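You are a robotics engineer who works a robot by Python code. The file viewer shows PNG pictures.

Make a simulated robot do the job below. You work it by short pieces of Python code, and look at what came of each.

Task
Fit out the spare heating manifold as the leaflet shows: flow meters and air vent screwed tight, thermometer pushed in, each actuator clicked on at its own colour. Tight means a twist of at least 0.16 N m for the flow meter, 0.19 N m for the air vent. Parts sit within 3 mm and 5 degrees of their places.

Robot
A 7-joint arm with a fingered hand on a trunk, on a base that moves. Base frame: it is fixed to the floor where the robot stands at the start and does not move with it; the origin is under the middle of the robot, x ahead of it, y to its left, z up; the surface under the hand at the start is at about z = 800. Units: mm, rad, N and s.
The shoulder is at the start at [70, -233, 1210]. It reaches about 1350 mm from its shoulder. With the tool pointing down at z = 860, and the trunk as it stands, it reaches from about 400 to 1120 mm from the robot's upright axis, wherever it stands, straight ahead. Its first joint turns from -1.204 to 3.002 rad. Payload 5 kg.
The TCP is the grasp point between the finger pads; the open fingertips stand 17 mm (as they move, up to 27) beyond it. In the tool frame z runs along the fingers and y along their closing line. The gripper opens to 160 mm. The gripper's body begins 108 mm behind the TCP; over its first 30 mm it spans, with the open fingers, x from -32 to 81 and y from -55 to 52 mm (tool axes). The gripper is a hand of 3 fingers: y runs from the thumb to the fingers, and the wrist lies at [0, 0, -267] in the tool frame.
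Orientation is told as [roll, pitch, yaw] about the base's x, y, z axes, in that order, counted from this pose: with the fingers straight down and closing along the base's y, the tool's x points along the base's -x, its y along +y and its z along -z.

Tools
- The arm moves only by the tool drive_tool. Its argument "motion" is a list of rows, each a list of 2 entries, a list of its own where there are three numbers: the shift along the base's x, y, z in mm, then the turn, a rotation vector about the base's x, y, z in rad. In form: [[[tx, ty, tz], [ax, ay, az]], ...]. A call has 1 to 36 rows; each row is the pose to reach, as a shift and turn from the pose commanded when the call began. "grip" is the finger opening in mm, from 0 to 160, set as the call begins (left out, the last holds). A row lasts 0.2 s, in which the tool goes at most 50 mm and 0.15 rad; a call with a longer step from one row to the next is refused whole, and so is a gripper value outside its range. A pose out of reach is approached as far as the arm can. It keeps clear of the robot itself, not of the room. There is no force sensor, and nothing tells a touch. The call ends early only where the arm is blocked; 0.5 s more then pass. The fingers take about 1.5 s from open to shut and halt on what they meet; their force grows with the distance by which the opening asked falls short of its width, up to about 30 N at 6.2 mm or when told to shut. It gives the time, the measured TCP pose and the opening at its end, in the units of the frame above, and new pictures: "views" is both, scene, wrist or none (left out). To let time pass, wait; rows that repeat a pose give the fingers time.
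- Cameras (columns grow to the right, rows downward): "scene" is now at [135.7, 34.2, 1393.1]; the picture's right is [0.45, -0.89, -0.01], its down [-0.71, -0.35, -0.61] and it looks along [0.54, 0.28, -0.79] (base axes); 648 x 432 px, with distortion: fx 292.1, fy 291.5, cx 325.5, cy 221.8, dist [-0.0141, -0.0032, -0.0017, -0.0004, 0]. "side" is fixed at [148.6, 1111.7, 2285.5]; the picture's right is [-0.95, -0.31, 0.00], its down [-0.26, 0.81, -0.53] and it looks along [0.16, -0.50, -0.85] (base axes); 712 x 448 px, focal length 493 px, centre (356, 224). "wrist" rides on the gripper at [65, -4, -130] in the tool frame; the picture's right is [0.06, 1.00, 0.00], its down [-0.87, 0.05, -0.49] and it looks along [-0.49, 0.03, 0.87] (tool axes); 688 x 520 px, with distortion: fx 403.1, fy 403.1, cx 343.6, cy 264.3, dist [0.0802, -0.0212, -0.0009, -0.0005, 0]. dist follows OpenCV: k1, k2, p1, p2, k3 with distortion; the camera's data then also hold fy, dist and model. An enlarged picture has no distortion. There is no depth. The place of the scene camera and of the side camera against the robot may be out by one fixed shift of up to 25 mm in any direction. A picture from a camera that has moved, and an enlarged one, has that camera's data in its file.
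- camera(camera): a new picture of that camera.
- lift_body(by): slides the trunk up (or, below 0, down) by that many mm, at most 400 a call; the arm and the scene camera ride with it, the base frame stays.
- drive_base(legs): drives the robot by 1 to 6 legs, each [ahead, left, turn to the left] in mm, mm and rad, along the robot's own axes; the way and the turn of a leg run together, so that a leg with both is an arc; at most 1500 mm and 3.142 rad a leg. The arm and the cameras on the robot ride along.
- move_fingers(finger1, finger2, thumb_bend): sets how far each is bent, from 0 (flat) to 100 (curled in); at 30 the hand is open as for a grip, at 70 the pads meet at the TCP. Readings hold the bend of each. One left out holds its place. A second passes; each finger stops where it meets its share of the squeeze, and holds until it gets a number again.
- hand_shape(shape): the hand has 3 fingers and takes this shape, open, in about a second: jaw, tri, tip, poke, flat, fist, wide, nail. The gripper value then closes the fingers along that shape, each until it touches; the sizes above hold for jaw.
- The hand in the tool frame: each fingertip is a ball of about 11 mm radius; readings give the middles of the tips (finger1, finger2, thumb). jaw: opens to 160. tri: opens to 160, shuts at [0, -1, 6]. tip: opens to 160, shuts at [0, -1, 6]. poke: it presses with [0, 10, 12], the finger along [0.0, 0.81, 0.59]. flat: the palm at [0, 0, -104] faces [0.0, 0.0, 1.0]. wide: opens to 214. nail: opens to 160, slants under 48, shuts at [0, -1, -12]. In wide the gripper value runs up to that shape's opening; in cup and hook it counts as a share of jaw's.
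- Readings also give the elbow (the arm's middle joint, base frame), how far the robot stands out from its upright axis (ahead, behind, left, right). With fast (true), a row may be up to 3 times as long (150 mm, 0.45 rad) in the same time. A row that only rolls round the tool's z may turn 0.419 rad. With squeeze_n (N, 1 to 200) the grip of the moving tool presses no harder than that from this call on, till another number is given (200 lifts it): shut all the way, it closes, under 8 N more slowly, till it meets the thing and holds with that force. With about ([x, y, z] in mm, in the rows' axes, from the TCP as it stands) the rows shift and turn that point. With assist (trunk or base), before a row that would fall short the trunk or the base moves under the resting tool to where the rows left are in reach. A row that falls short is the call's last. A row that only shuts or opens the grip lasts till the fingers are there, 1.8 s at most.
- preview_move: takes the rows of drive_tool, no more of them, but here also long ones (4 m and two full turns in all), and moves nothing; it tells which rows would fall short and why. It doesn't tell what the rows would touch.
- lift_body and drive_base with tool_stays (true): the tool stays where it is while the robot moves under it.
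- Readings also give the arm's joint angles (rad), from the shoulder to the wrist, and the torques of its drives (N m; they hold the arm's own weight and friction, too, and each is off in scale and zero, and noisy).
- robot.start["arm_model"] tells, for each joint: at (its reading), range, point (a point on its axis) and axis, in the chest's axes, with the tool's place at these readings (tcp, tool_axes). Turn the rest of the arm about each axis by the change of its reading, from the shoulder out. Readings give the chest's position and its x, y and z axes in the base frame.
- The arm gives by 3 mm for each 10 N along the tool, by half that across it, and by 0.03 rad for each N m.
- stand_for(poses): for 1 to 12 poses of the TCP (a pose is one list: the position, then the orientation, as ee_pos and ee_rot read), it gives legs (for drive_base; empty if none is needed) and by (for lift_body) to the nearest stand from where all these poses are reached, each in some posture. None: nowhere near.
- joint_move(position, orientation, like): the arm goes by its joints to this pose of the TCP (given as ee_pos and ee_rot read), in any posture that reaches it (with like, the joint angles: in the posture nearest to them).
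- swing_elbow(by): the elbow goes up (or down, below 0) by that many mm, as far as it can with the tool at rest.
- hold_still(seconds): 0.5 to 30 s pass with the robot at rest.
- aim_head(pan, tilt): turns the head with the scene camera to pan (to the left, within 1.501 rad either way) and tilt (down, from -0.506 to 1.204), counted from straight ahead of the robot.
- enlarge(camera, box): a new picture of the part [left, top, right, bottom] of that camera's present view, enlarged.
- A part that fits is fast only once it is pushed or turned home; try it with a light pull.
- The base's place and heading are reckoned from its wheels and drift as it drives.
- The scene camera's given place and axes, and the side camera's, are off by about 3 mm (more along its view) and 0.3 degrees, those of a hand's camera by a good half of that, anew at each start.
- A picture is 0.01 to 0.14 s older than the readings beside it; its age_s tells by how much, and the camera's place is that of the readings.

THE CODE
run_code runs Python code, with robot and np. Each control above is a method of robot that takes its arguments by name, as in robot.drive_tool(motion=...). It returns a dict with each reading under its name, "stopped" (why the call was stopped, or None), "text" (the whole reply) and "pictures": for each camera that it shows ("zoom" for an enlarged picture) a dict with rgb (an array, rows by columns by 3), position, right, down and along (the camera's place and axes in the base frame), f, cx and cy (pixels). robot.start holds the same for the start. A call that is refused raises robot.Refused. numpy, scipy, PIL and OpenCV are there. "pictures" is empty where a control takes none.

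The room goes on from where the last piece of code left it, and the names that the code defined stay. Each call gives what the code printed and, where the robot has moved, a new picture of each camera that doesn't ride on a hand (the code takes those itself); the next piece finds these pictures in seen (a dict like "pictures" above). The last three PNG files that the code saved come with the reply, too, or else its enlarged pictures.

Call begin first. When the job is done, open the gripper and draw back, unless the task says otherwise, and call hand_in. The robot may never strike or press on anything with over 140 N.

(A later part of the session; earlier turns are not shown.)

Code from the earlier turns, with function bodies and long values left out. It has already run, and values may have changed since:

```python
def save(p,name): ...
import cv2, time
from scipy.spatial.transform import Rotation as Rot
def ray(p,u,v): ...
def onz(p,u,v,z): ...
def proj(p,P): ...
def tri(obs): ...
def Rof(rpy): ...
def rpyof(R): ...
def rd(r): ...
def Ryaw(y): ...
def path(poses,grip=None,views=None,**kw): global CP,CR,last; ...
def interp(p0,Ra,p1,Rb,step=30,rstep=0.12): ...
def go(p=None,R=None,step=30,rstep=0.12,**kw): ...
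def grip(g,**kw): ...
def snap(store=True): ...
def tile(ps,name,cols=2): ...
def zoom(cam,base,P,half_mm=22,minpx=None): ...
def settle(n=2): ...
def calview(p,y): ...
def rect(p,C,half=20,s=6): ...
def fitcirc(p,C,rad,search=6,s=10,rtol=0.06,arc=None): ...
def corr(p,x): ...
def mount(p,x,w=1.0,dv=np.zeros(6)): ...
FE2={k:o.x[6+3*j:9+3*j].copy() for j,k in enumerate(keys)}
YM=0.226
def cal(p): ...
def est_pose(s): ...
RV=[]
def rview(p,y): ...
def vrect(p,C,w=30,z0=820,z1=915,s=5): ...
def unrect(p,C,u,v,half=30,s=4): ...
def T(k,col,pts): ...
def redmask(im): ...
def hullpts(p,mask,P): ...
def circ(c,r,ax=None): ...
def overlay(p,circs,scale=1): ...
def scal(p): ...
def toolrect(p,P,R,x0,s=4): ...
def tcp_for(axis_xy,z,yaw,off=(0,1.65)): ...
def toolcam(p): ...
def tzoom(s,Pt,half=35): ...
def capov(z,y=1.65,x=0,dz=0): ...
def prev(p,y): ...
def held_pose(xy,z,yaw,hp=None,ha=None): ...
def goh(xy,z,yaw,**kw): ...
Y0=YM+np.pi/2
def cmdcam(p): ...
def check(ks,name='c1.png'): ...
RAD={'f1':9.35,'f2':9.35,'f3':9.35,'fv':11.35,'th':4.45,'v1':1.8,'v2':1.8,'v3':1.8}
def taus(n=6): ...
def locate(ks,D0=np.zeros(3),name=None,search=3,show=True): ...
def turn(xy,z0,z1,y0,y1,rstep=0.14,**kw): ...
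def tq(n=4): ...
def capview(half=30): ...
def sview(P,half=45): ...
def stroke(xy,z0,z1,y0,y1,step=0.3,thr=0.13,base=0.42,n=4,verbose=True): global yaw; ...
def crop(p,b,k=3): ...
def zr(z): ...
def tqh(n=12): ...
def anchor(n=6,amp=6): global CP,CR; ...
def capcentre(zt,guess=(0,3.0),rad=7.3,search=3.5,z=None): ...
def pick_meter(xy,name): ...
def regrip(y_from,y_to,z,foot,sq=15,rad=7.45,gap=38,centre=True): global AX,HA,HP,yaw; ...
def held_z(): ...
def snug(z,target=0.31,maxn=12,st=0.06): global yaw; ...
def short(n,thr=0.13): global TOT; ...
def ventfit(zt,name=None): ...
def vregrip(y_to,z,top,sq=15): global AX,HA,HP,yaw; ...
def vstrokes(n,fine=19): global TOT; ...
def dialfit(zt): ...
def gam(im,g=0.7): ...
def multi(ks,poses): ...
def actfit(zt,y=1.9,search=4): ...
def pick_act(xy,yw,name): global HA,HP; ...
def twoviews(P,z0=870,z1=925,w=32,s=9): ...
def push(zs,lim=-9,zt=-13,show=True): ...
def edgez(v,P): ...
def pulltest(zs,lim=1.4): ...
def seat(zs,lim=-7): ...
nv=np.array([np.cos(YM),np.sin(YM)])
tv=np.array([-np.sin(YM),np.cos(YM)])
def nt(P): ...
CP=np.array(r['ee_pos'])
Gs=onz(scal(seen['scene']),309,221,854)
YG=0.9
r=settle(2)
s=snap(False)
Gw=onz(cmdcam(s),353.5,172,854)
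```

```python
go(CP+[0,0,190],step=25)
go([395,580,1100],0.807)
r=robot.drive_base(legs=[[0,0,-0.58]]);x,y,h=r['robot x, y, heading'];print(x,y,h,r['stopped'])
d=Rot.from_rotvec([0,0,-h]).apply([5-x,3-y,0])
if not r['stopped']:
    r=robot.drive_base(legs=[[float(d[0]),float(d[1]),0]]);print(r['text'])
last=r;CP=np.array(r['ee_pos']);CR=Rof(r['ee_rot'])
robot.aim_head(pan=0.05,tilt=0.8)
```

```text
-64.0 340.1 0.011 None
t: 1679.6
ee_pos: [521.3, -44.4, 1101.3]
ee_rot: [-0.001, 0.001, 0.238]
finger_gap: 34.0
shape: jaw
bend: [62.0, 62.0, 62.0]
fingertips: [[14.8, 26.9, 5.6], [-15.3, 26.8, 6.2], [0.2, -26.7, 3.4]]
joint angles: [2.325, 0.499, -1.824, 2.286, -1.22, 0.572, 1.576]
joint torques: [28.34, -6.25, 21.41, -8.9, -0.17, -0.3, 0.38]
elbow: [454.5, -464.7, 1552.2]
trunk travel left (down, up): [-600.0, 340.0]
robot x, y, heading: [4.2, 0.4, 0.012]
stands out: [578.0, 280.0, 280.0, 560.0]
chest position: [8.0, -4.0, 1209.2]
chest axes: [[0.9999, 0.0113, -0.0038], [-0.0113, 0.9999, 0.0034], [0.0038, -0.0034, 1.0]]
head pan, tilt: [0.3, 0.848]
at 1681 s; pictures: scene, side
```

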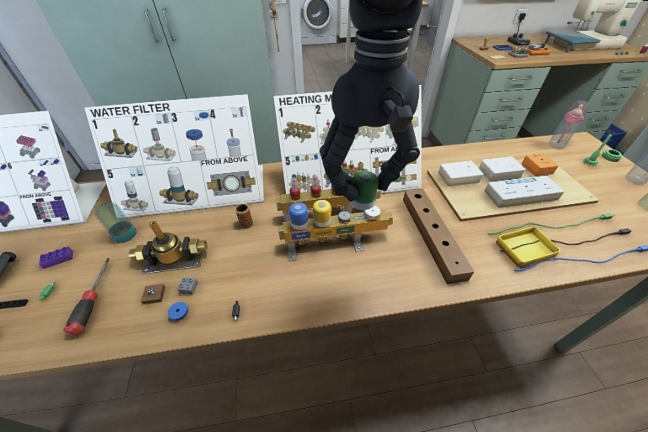

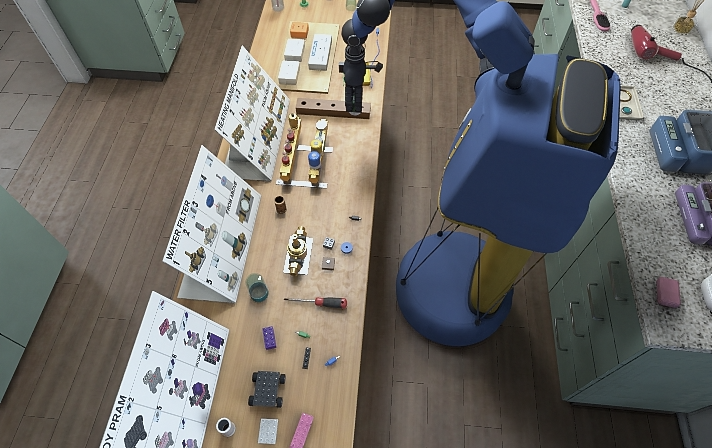

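```python
HP=np.array([-0.2,2.85,0.]);HA=np.array([0,-0.015,1.])
FE2['hub']=np.array([FE2['th'][0]+0.1,FE2['th'][1]-0.3,903.8])
goh(FE2['v3'][:2]+tv*30-nv*40,1060,Y0)
goh(FE2['v3'][:2]+tv*30,1010,Y0,step=15);r=settle(3);rd(r)
s=snap(False)
ims=[]
for k in('v3','hub'):
    z=cmdcam(zoom('wrist',cmdcam(s),FE2[k],30));ims.append(rect(z,FE2[k],30,6))
tile([s,np.hstack(ims)],'l3.png')
```

```text
t 1686.4 pos [651.9, 15.8, 1007.9] rot [0.011, -0.001, 1.797] gap 33.8 stopped None
  tips [[15.4, 26.6, 5.2], [-15.3, 26.8, 6.2], [0.0, -28.0, 5.2]] bend [62.0, 63.0, 62.0] q [2.206, 0.318, -2.032, 1.997, -1.105, 0.459, -0.14] tau [35.58, 0.28, 23.53, -6.75, -0.34, -0.43, 0.54]
Traceback (most recent call last):
  File "code99", line 9, in <module>
    z=cmdcam(zoom('wrist',cmdcam(s),FE2[k],30));ims.append(rect(z,FE2[k],30,6))
  File "code23", line 16, in cmdcam
    q=toolcam(p);o=dict(q)
  File "code19", line 8, in toolcam
    q=dict(p);q['position']=T0+A0@XC[:3]
TypeError: 'NoneType' object is not iterable
at 1686 s; pictures: scene, side, 3819_zoom.png
```

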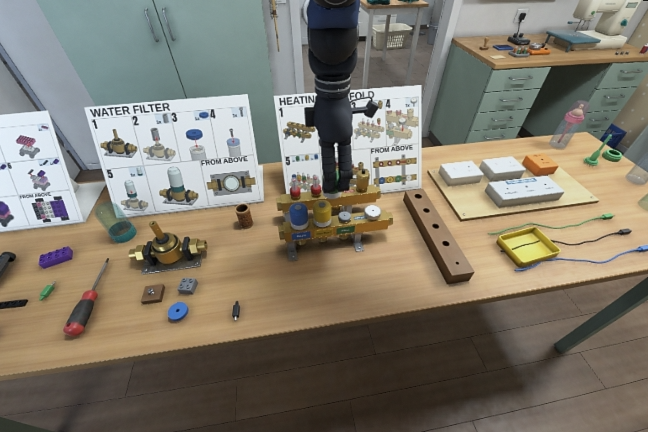

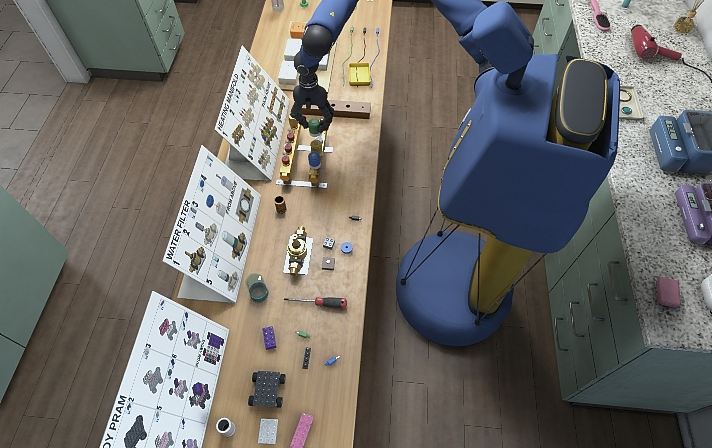

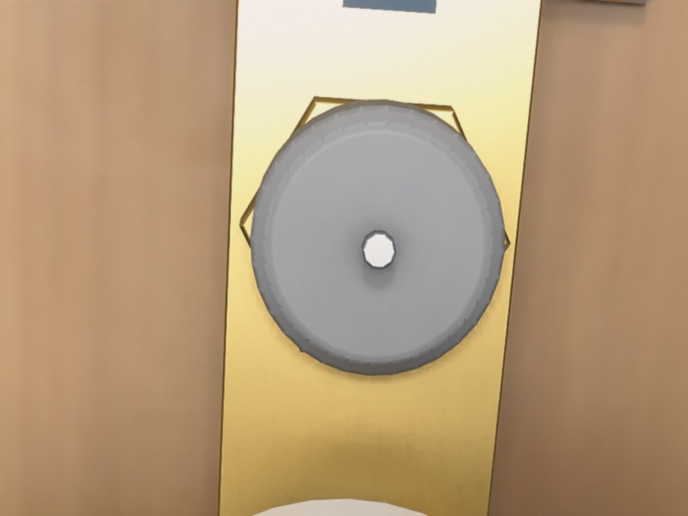

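```python
goh(FE2['v3'][:2]+tv*16,1010,Y0,step=15);r=settle(3)
RAD['hub']=1.35
D,s=locate(['v3','hub'],[-4,-1.5,0],'l4.png',search=4)
D,s=locate(['hub'],D)
Dh=D.copy()
D,s=locate(['v3'],D)
print('hub-v3',Dh-D)
```

```text
D [-2.65 -2.14 -0.  ] dyaw -0.0 res [-0. -0.] [('v3', 1.72)]
  D [-2.65 -2.14 -0.  ] dyaw 0.0 res [] []
  D [-2.64 -2.12  0.  ] dyaw 0.0 res [-0. -0.] [('v3', 1.72)]
hub-v3 [-0.01 -0.01 -0.  ]
at 1688 s; pictures: scene, side, l4.png
```

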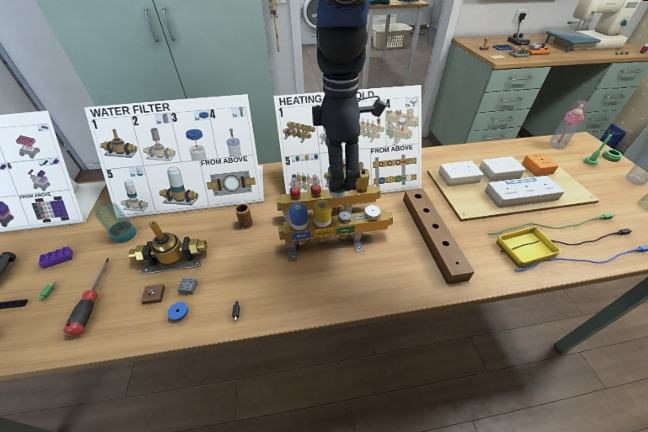

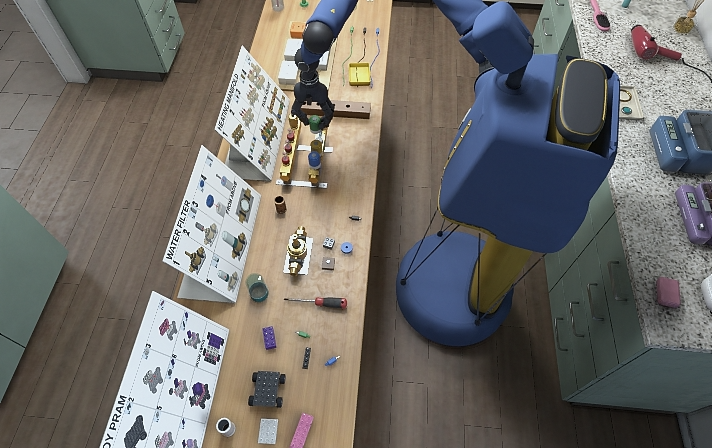

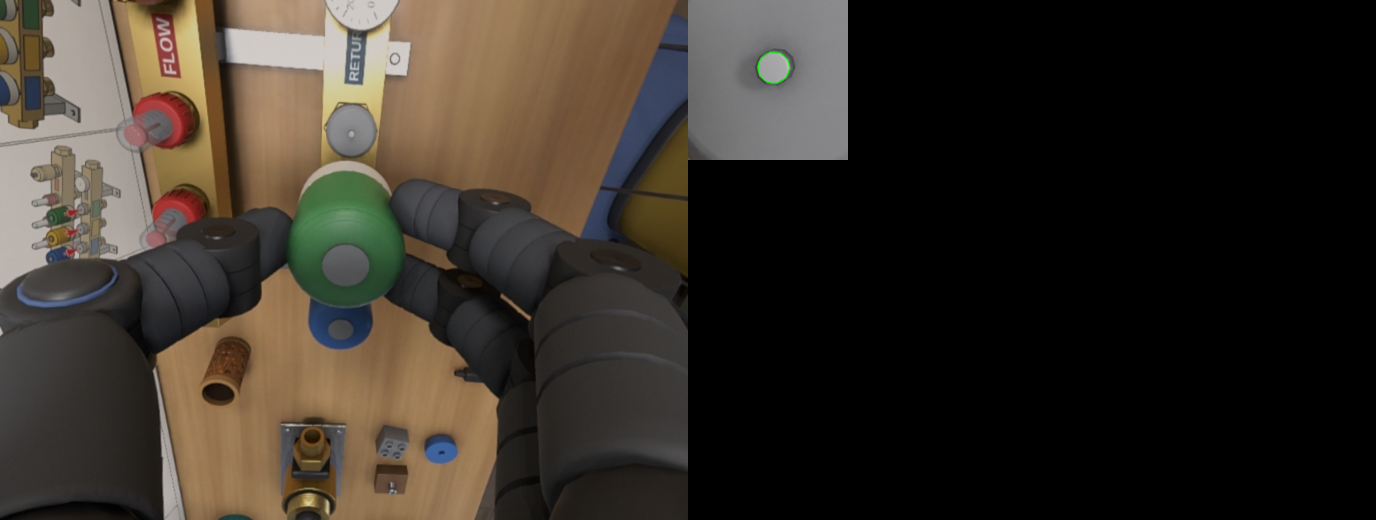

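```python
P,ov=actfit(-13,y=2.5)
HP=np.array([-0.2,P[1]-0.18,0.])
D1=D.copy()
goh(FE2['v3']+D1,1005,Y0)
goh(FE2['v3']+D1,955,Y0,step=10);r=settle(3);rd(r)
D,s=locate(['hub'],D1)
D1=(D+D1)/2
goh(FE2['v3']+D1,945,Y0,step=5);r=settle(3);rd(r)
D,s=locate(['hub'],D1);print(D1)
tile(twoviews(FE2['v3']+D)+[s,ov],'l5.png')
```

```text
disc [ -0.75   1.66 -13.  ] 7.93
t 1690.7 pos [653.7, -14.7, 953.8] rot [0.013, 0.0, 1.793] gap 33.8 stopped None
  tips [[15.4, 26.6, 5.2], [-15.3, 26.8, 6.2], [0.0, -28.0, 5.2]] bend [62.0, 63.0, 62.0] q [2.157, 0.353, -2.093, 2.032, -1.068, 0.37, -0.159] tau [36.0, -1.45, 24.19, -6.06, -0.4, -0.36, 0.43]
  D [-2.96 -2.51  0.  ] dyaw 0.0 res [-0.  0.] [('hub', 1.38)]
t 1692.3 pos [653.8, -15.1, 945.8] rot [0.012, -0.001, 1.795] gap 33.8 stopped None
  tips [[15.4, 26.6, 5.2], [-15.3, 26.8, 6.2], [0.0, -28.0, 5.2]] bend [62.0, 63.0, 62.0] q [2.143, 0.353, -2.096, 2.035, -1.065, 0.354, -0.157] tau [35.17, -0.93, 24.45, -6.37, -0.4, -0.31, 0.46]
  D [-2.23 -2.42  0.  ] dyaw 0.0 res [0. 0.] [('hub', 1.38)]
[-2.8  -2.32  0.  ]
at 1692 s; pictures: scene, side, l5.png
```

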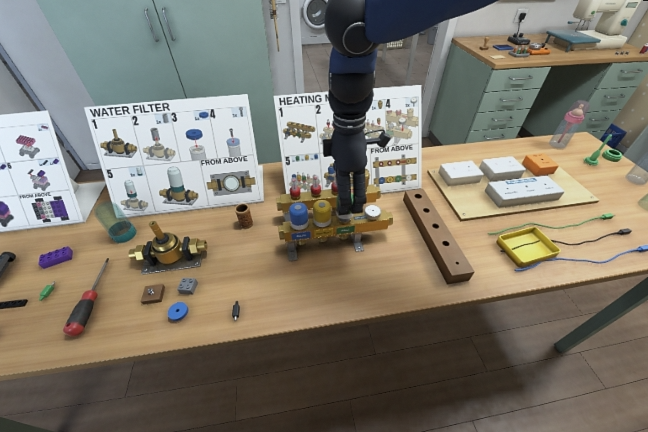

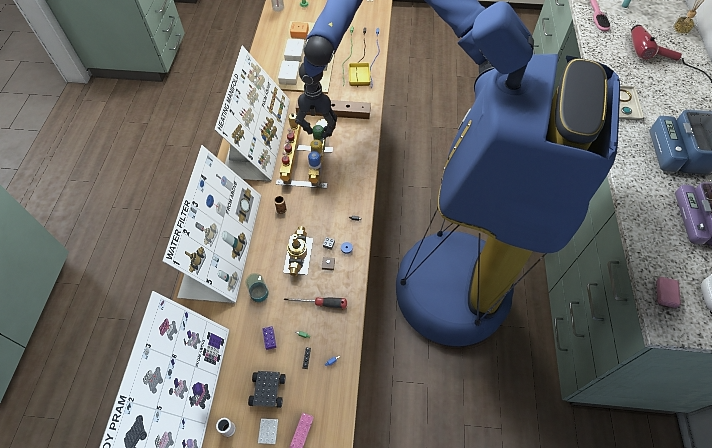

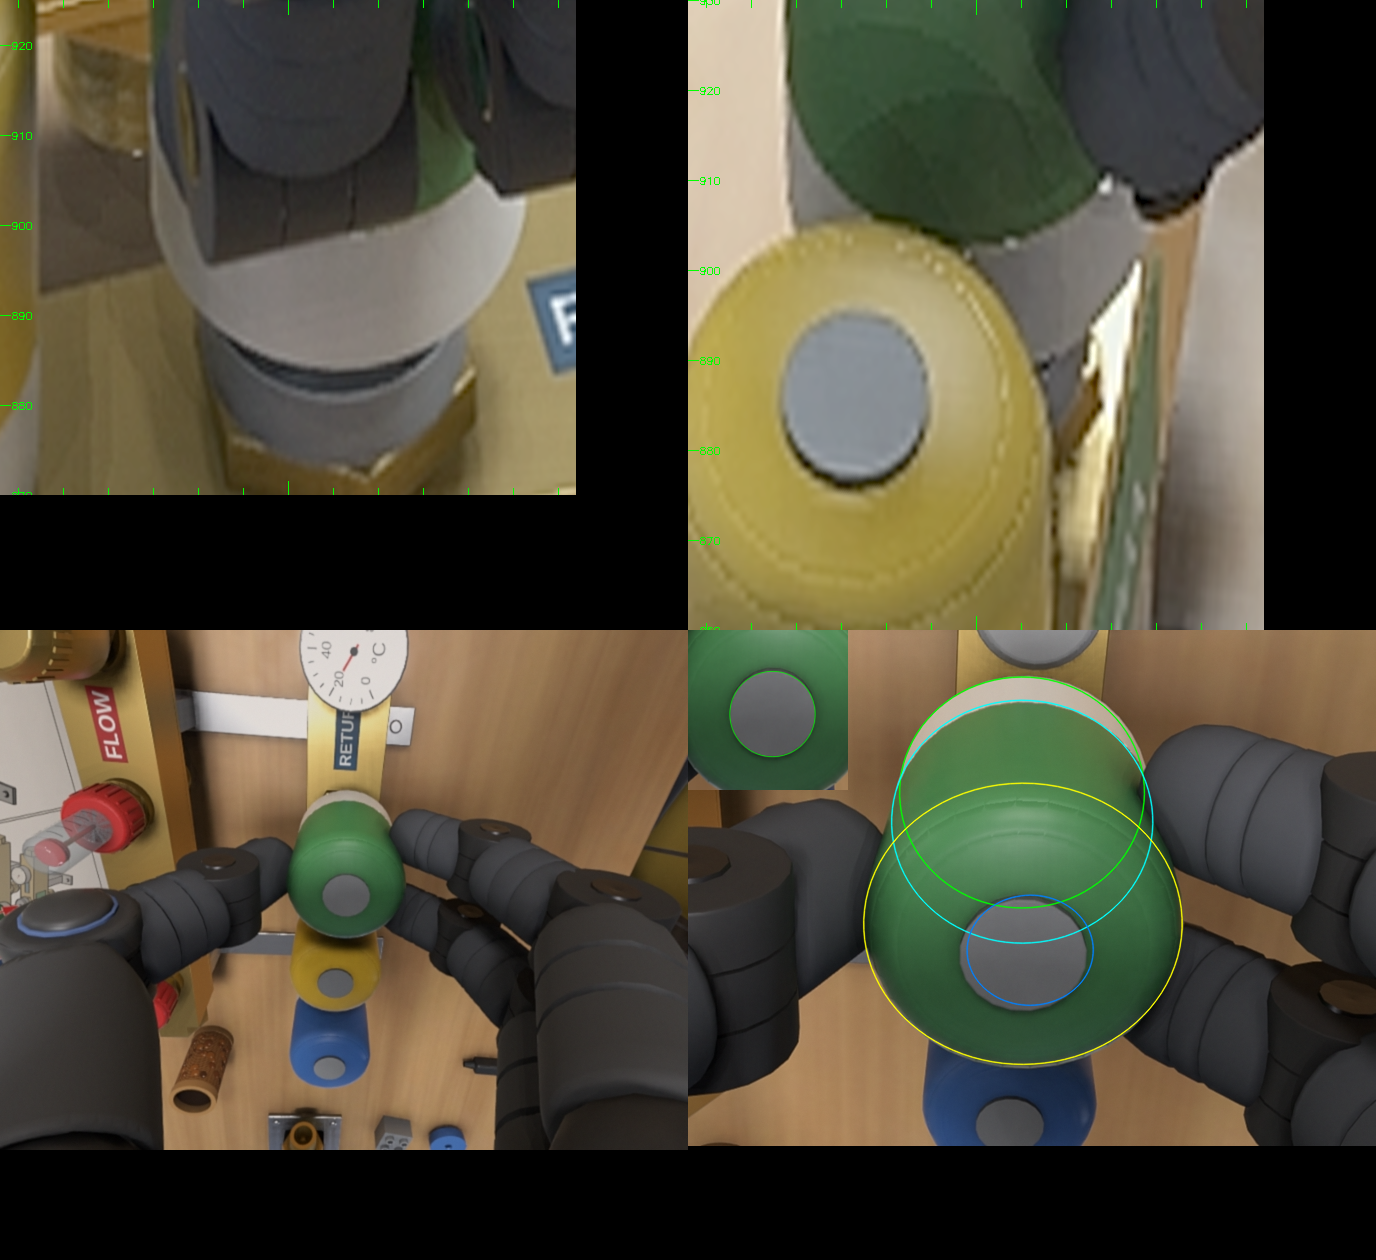

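```python
HP=np.array([-0.2,1.7,0.]);HA=np.array([0,0.003,1.])
AX=(FE2['v3']+[-2.25,-1.85,0])[:2];PV=FE2['v3']+[-2.25,-2.3,0]
goh(AX,943.5,Y0,step=3);settle(3)
D,s=locate(['hub'],D1)
tile(twoviews(PV),'l6.png')
```

```text
D [-2.66 -1.88  0.  ] dyaw 0.0 res [0. 0.] [('hub', 1.37)]
at 1694 s; pictures: scene, side, l6.png
```

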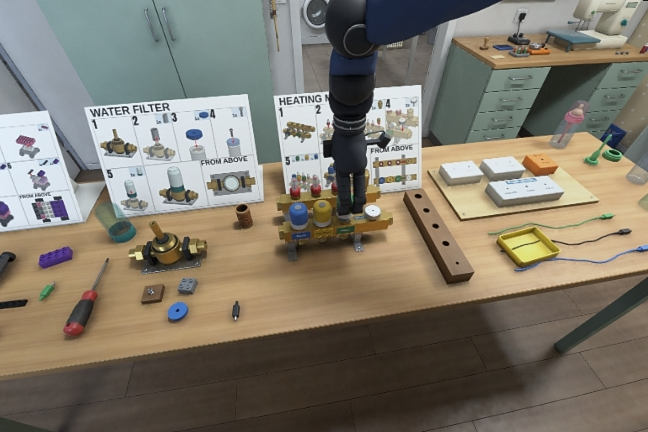

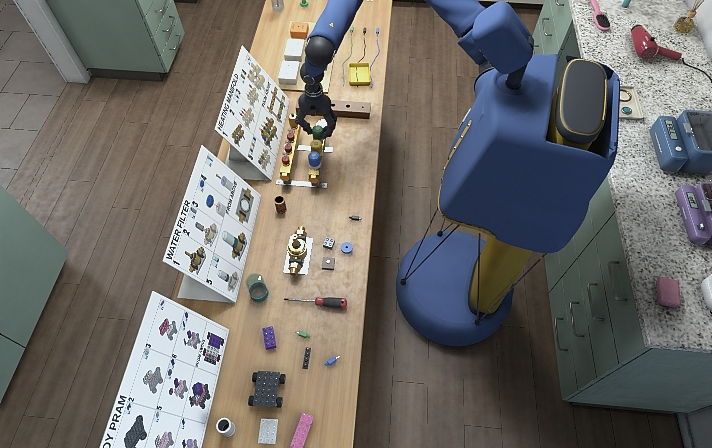

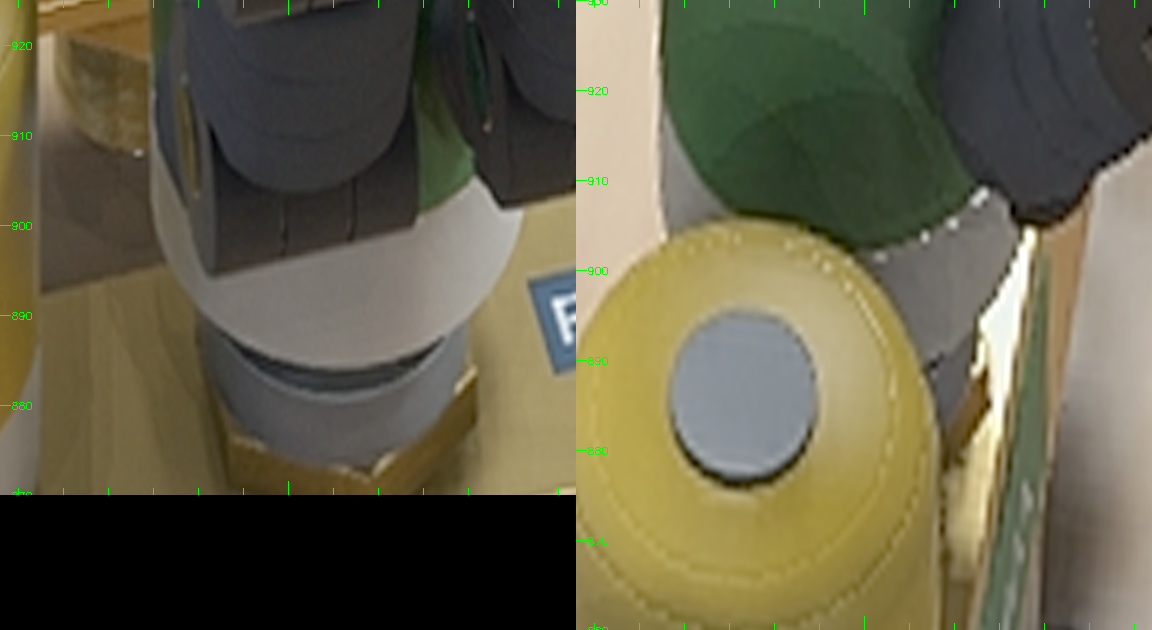

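```python
AX=AX+[-0.2,0.3]
t0=tq(8);print(t0)
ims=seat([939,935,931,928,926,925,924,922.5,921,919,917,915])
tile(ims,'l7.png',5)
```

```text
[35.84 -1.07 23.6  -6.29 -0.36 -0.39  0.42]
939 [-0.24  0.67 -0.71] [-0.03  0.07  0.26  0.68] [872.68, 862.88, 9.8]
935 [0.96 0.17 0.19] [-0.05  0.16  0.06  0.01] [873.48, 862.88, 10.6]
931 [ 0.26 -0.83  0.99] [ 0.09 -0.1   0.56  0.83] [870.12, 862.88, 7.25]
928 [-0.14 -0.23  1.09] [-1.03 -0.32 -0.49  2.31] [867.48, 862.38, 5.1]
926 [-0.34  0.17  0.19] [-1.18 -0.69 -0.31  2.11] [865.18, 862.48, 2.7]
925 [ 0.16 -0.03  1.79] [-2.96 -2.78 -0.38  2.01] [866.52, 862.38, 4.15]
924 [ 0.26 -0.23  2.79] [-3.92 -2.45 -2.12  2.98] [866.68, 862.42, 4.25]
922.5 [ 0.26 -0.13  3.99] [-5.64 -4.11 -3.04  2.54] [866.58, 862.78, 3.8]
921 [ 0.96 -0.13  6.29] [-7.79 -3.49 -7.06  3.2 ] [866.62, 862.72, 3.9]
at 1715 s; pictures: scene, side, l7.png
```

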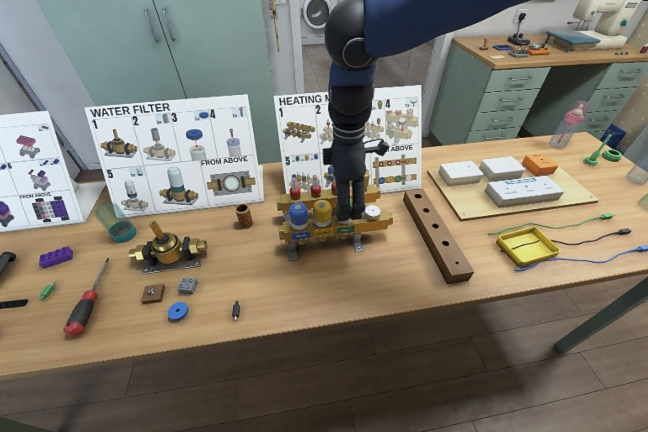

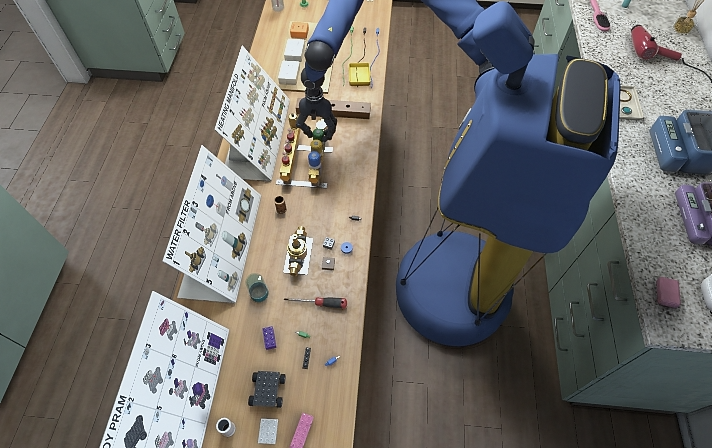

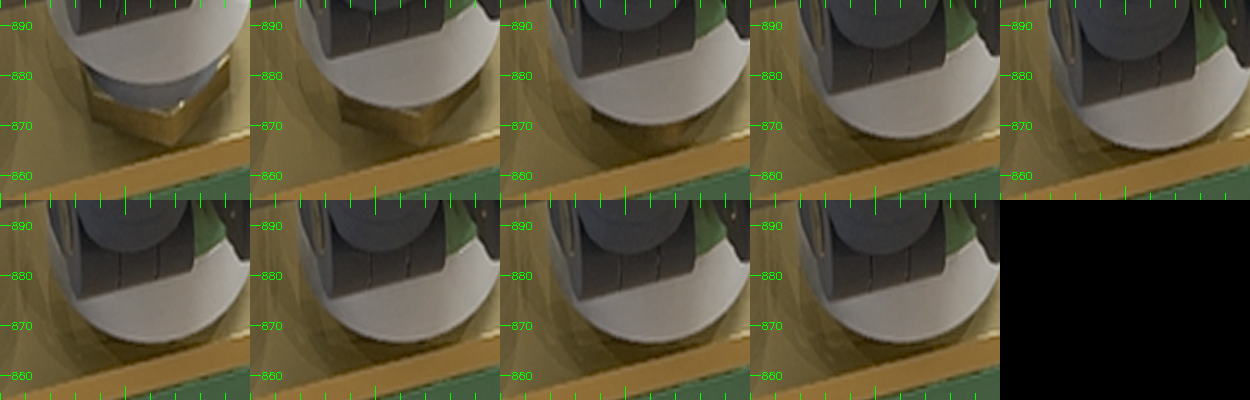

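```python
pulltest([925,927.3,928.5,929.5,930.3],lim=1.3)
goh(AX,922,Y0,step=1.5);settle(1);print(tq(4)-t0)
goh(AX,926.5,Y0,step=1.5)
grip(54);settle(1)
go(CP+[0,0,90],step=10);settle(1)
v=sview(PV+[0,0,15],35);print(edgez(v,PV))
FE2['aB']=FE2['v1']+[0,0,37];FE2['aY']=FE2['v2']+[0,0,37];FE2['aG']=FE2['v3']+[0,0,37]
for k in('aB','aY','aG'): FE2[k]=FE2[k]+[-2.5,-2,0];RAD[k]=7.85
FE2['hub']=FE2['hub']+[-2.5,-2,0]
go([600,20,1030],YM,grip=160)
ob=multi(['aB','aY','aG','hub'],[([580,0,1020],YM),([680,20,1030],YM),([650,-50,1030],Y0),([640,40,1030],Y0-2.9)])
go([600,10,1040],YM);settle(2);s=snap(False)
tile([s,v],'l8.png')
```

```text
pull 925 [ 1.06 -0.33  2.69] [-3.44 -2.08 -2.59  2.43] (np.float64(866.78), np.float64(862.92), np.float64(3.85))
pull 927.3 [ 1.26 -0.33 -0.21] [-1.36 -0.99 -0.57  2.21] (np.float64(866.78), np.float64(862.48), np.float64(4.3))
pull 928.5 [ 1.16 -0.33 -1.21] [-0.47 -0.59  0.87  2.05] (np.float64(866.68), np.float64(862.38), np.float64(4.3))
pull 929.5 [ 1.06 -0.33 -2.21] [ 2.09 -0.92  3.96  1.82] (np.float64(866.78), np.float64(862.58), np.float64(4.2))
[-4.75 -3.36 -3.33  1.81  1.69  0.01 -0.05]
(np.float64(866.78), np.float64(862.92), np.float64(3.85))
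aB [1.6  1.95 0.  ] 7.99; aY [1.79 0.76 0.  ] 8.01; aG [ 1.57 -0.57  0.  ] 7.96; hub [-0.51 -0.76  0.  ] 1.36; 
aB [0.88 1.72 0.  ] 7.97; aY [1.01 0.79 0.  ] 7.92; aG [ 1.01 -0.17  0.  ] 7.86; hub [0.38 0.05 0.  ] 1.37; 
aB [-1.06  3.29  0.  ] 8.01; aY [-0.92  2.06  0.  ] 8.04; aG [-0.7   0.48  0.  ] 7.98; hub [-0.63 -1.07  0.  ] 1.38; 
aB [0.24 0.44 0.  ] 7.93; aY [ 0.32 -0.51  0.  ] 7.9; aG [ 0.23 -1.05  0.  ] 7.82; hub [-0.57  0.53  0.  ] 1.34; 
aB (array([628.13,  90.96, 942.28]), [0.11, 0.67, 0.54, 0.15]) [628.1   90.55 939.19]
aY (array([640.21,  38.08, 942.07]), [0.18, 0.68, 0.58, 0.21]) [640.2   37.95 939.12]
aG (array([652.32, -14.89, 941.65]), [0.37, 0.69, 0.61, 0.32]) [652.29 -14.61 939.61]
hub (array([667.72, -82.55, 902.51]), [0.43, 0.74, 0.65, 0.35]) [667.73 -81.84 903.8 ]
at 1752 s; pictures: scene, side, l8.png
```

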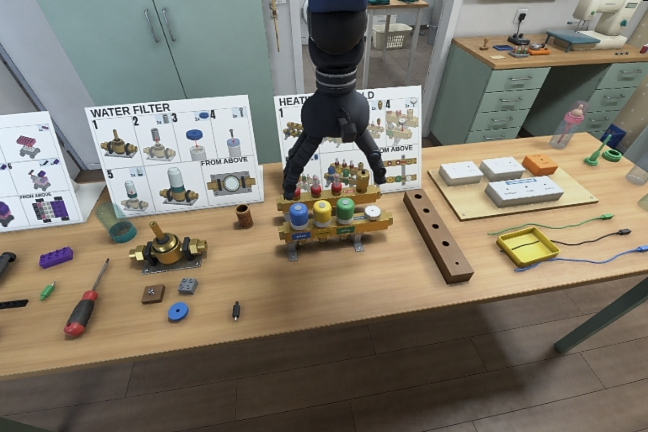

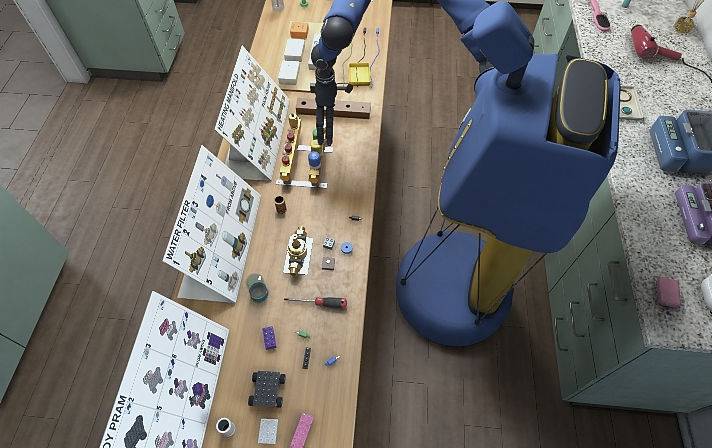

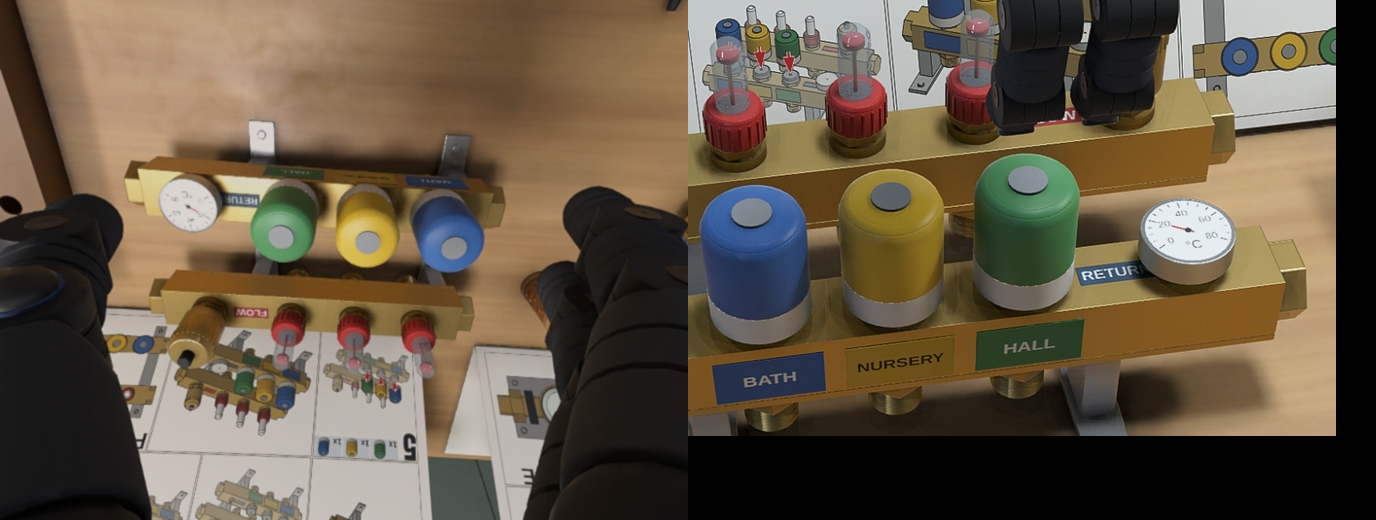

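```python
def needle(p,C):
    P,rr,q,vis=fitcirc(p,np.array(C,float),1.35,search=3)
    im=rect(p,P,20,10).astype(float);red=(im[...,0]-im[...,1])/(im.sum(2)+30)
    yy,xx=np.mgrid[:400,:400];rr=np.hypot(xx-199.5,yy-199.5)
    m=(red>0.12)&(rr>45)&(rr<90)
    return np.degrees(np.arctan2(-(yy[m]-199.5).mean(),(xx[m]-199.5).mean())),im.astype(np.uint8)
a0,i0=needle(RV[1][1]['tm'],[569.9,-278.9,853.7])
go([680,-70,1020],YM);settle(2);s=snap(False)
z=cal(zoom('wrist',cal(s),FE2['hub'],25))
a1,i1=needle(z,[667.7,-82.5,902.5])
d=np.array([628.13,90.96])-[652.32,-14.89];ym=np.degrees(np.arctan2(-d[0],d[1]))
print('needle in rack',a0-np.degrees(YM),'on manifold',a1-ym,'manifold yaw',ym)
lz=robot.enlarge(camera='wrist',box=[230,300,460,470])['pictures']['zoom']
go([620,-120,1080],YM)
r=go([560,-280,1120],0.0);settle(2)
robot.aim_head(pan=0.1,tilt=0.75)
v=sview(np.array([700,0,900.]),110)
tile([np.hstack([cv2.resize(i0,(340,340)),cv2.resize(i1,(340,340))]),lz,v],'m1.png')
```

```text
needle in rack 149.62134671679135 on manifold 149.86820472274565 manifold yaw 12.872796897820807
at 1758 s; pictures: scene, side, m1.png
```

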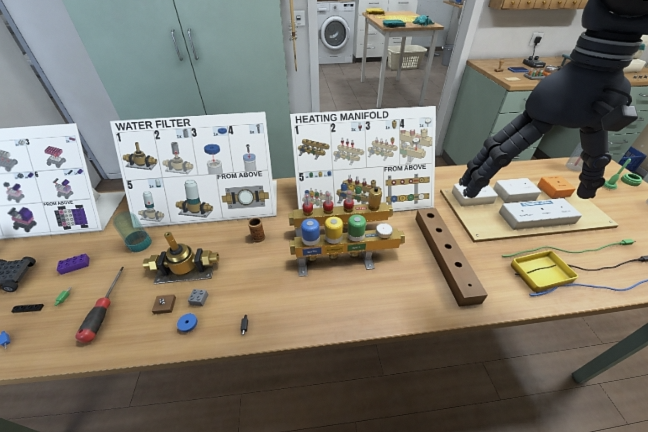

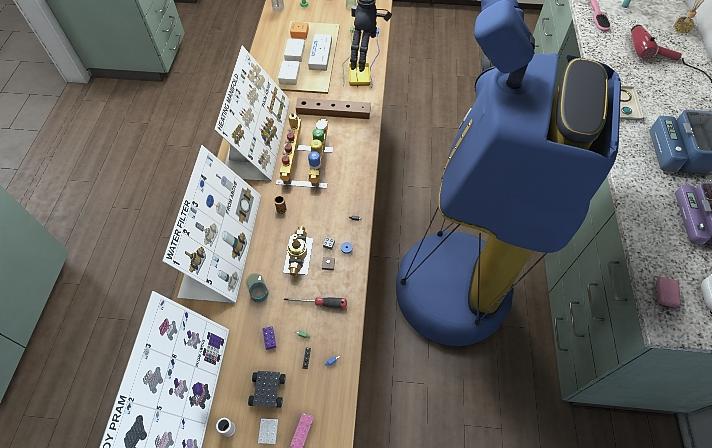

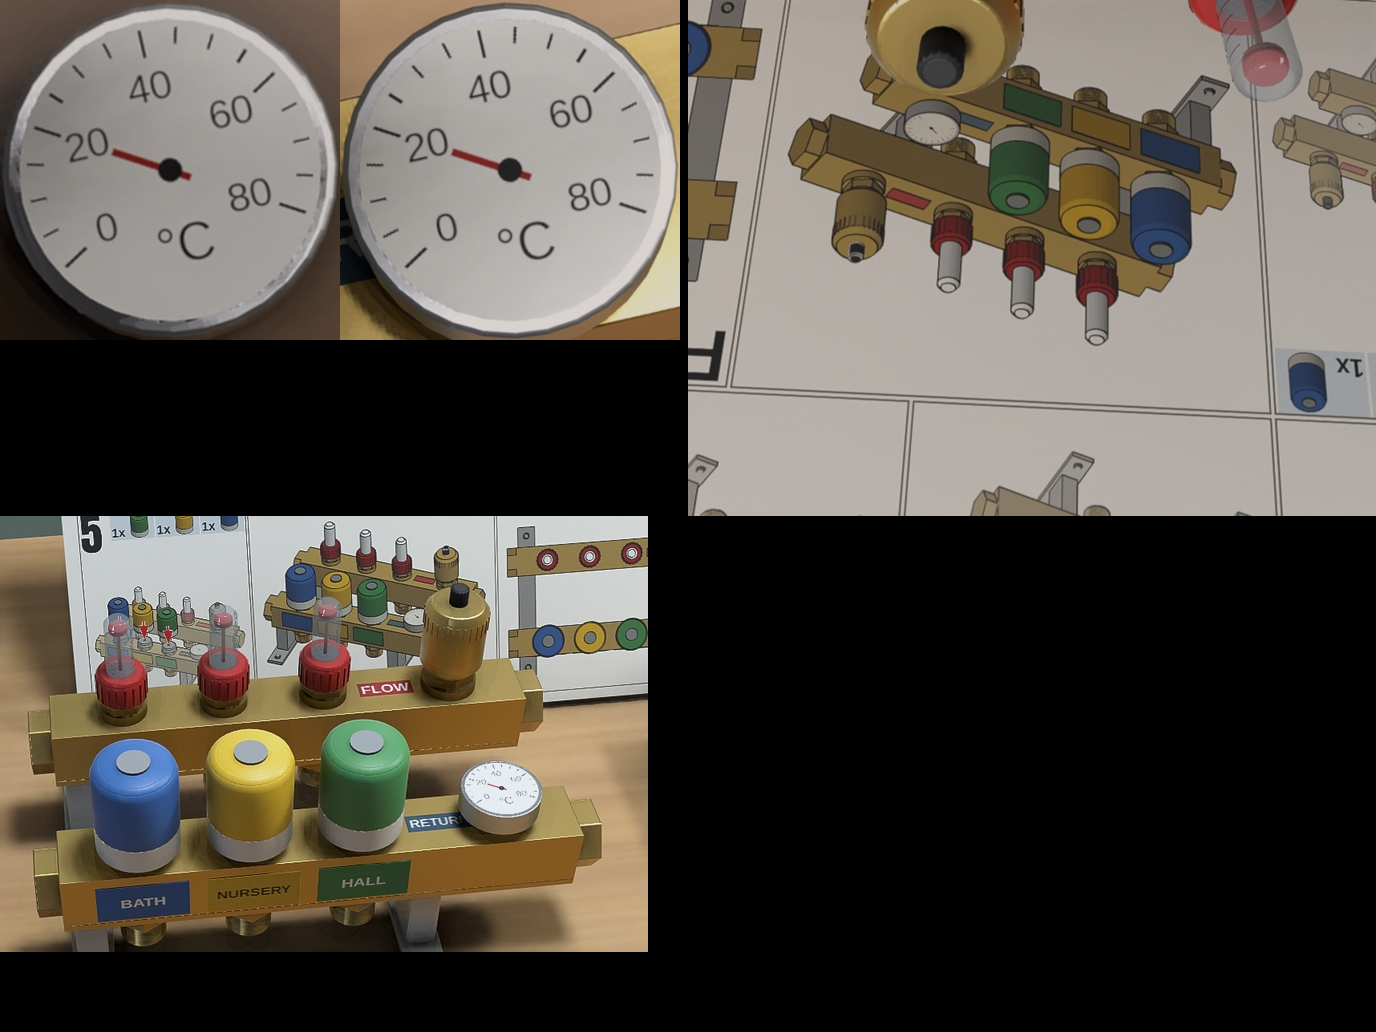

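Request:
hand_in()

```text
Handed in.
```

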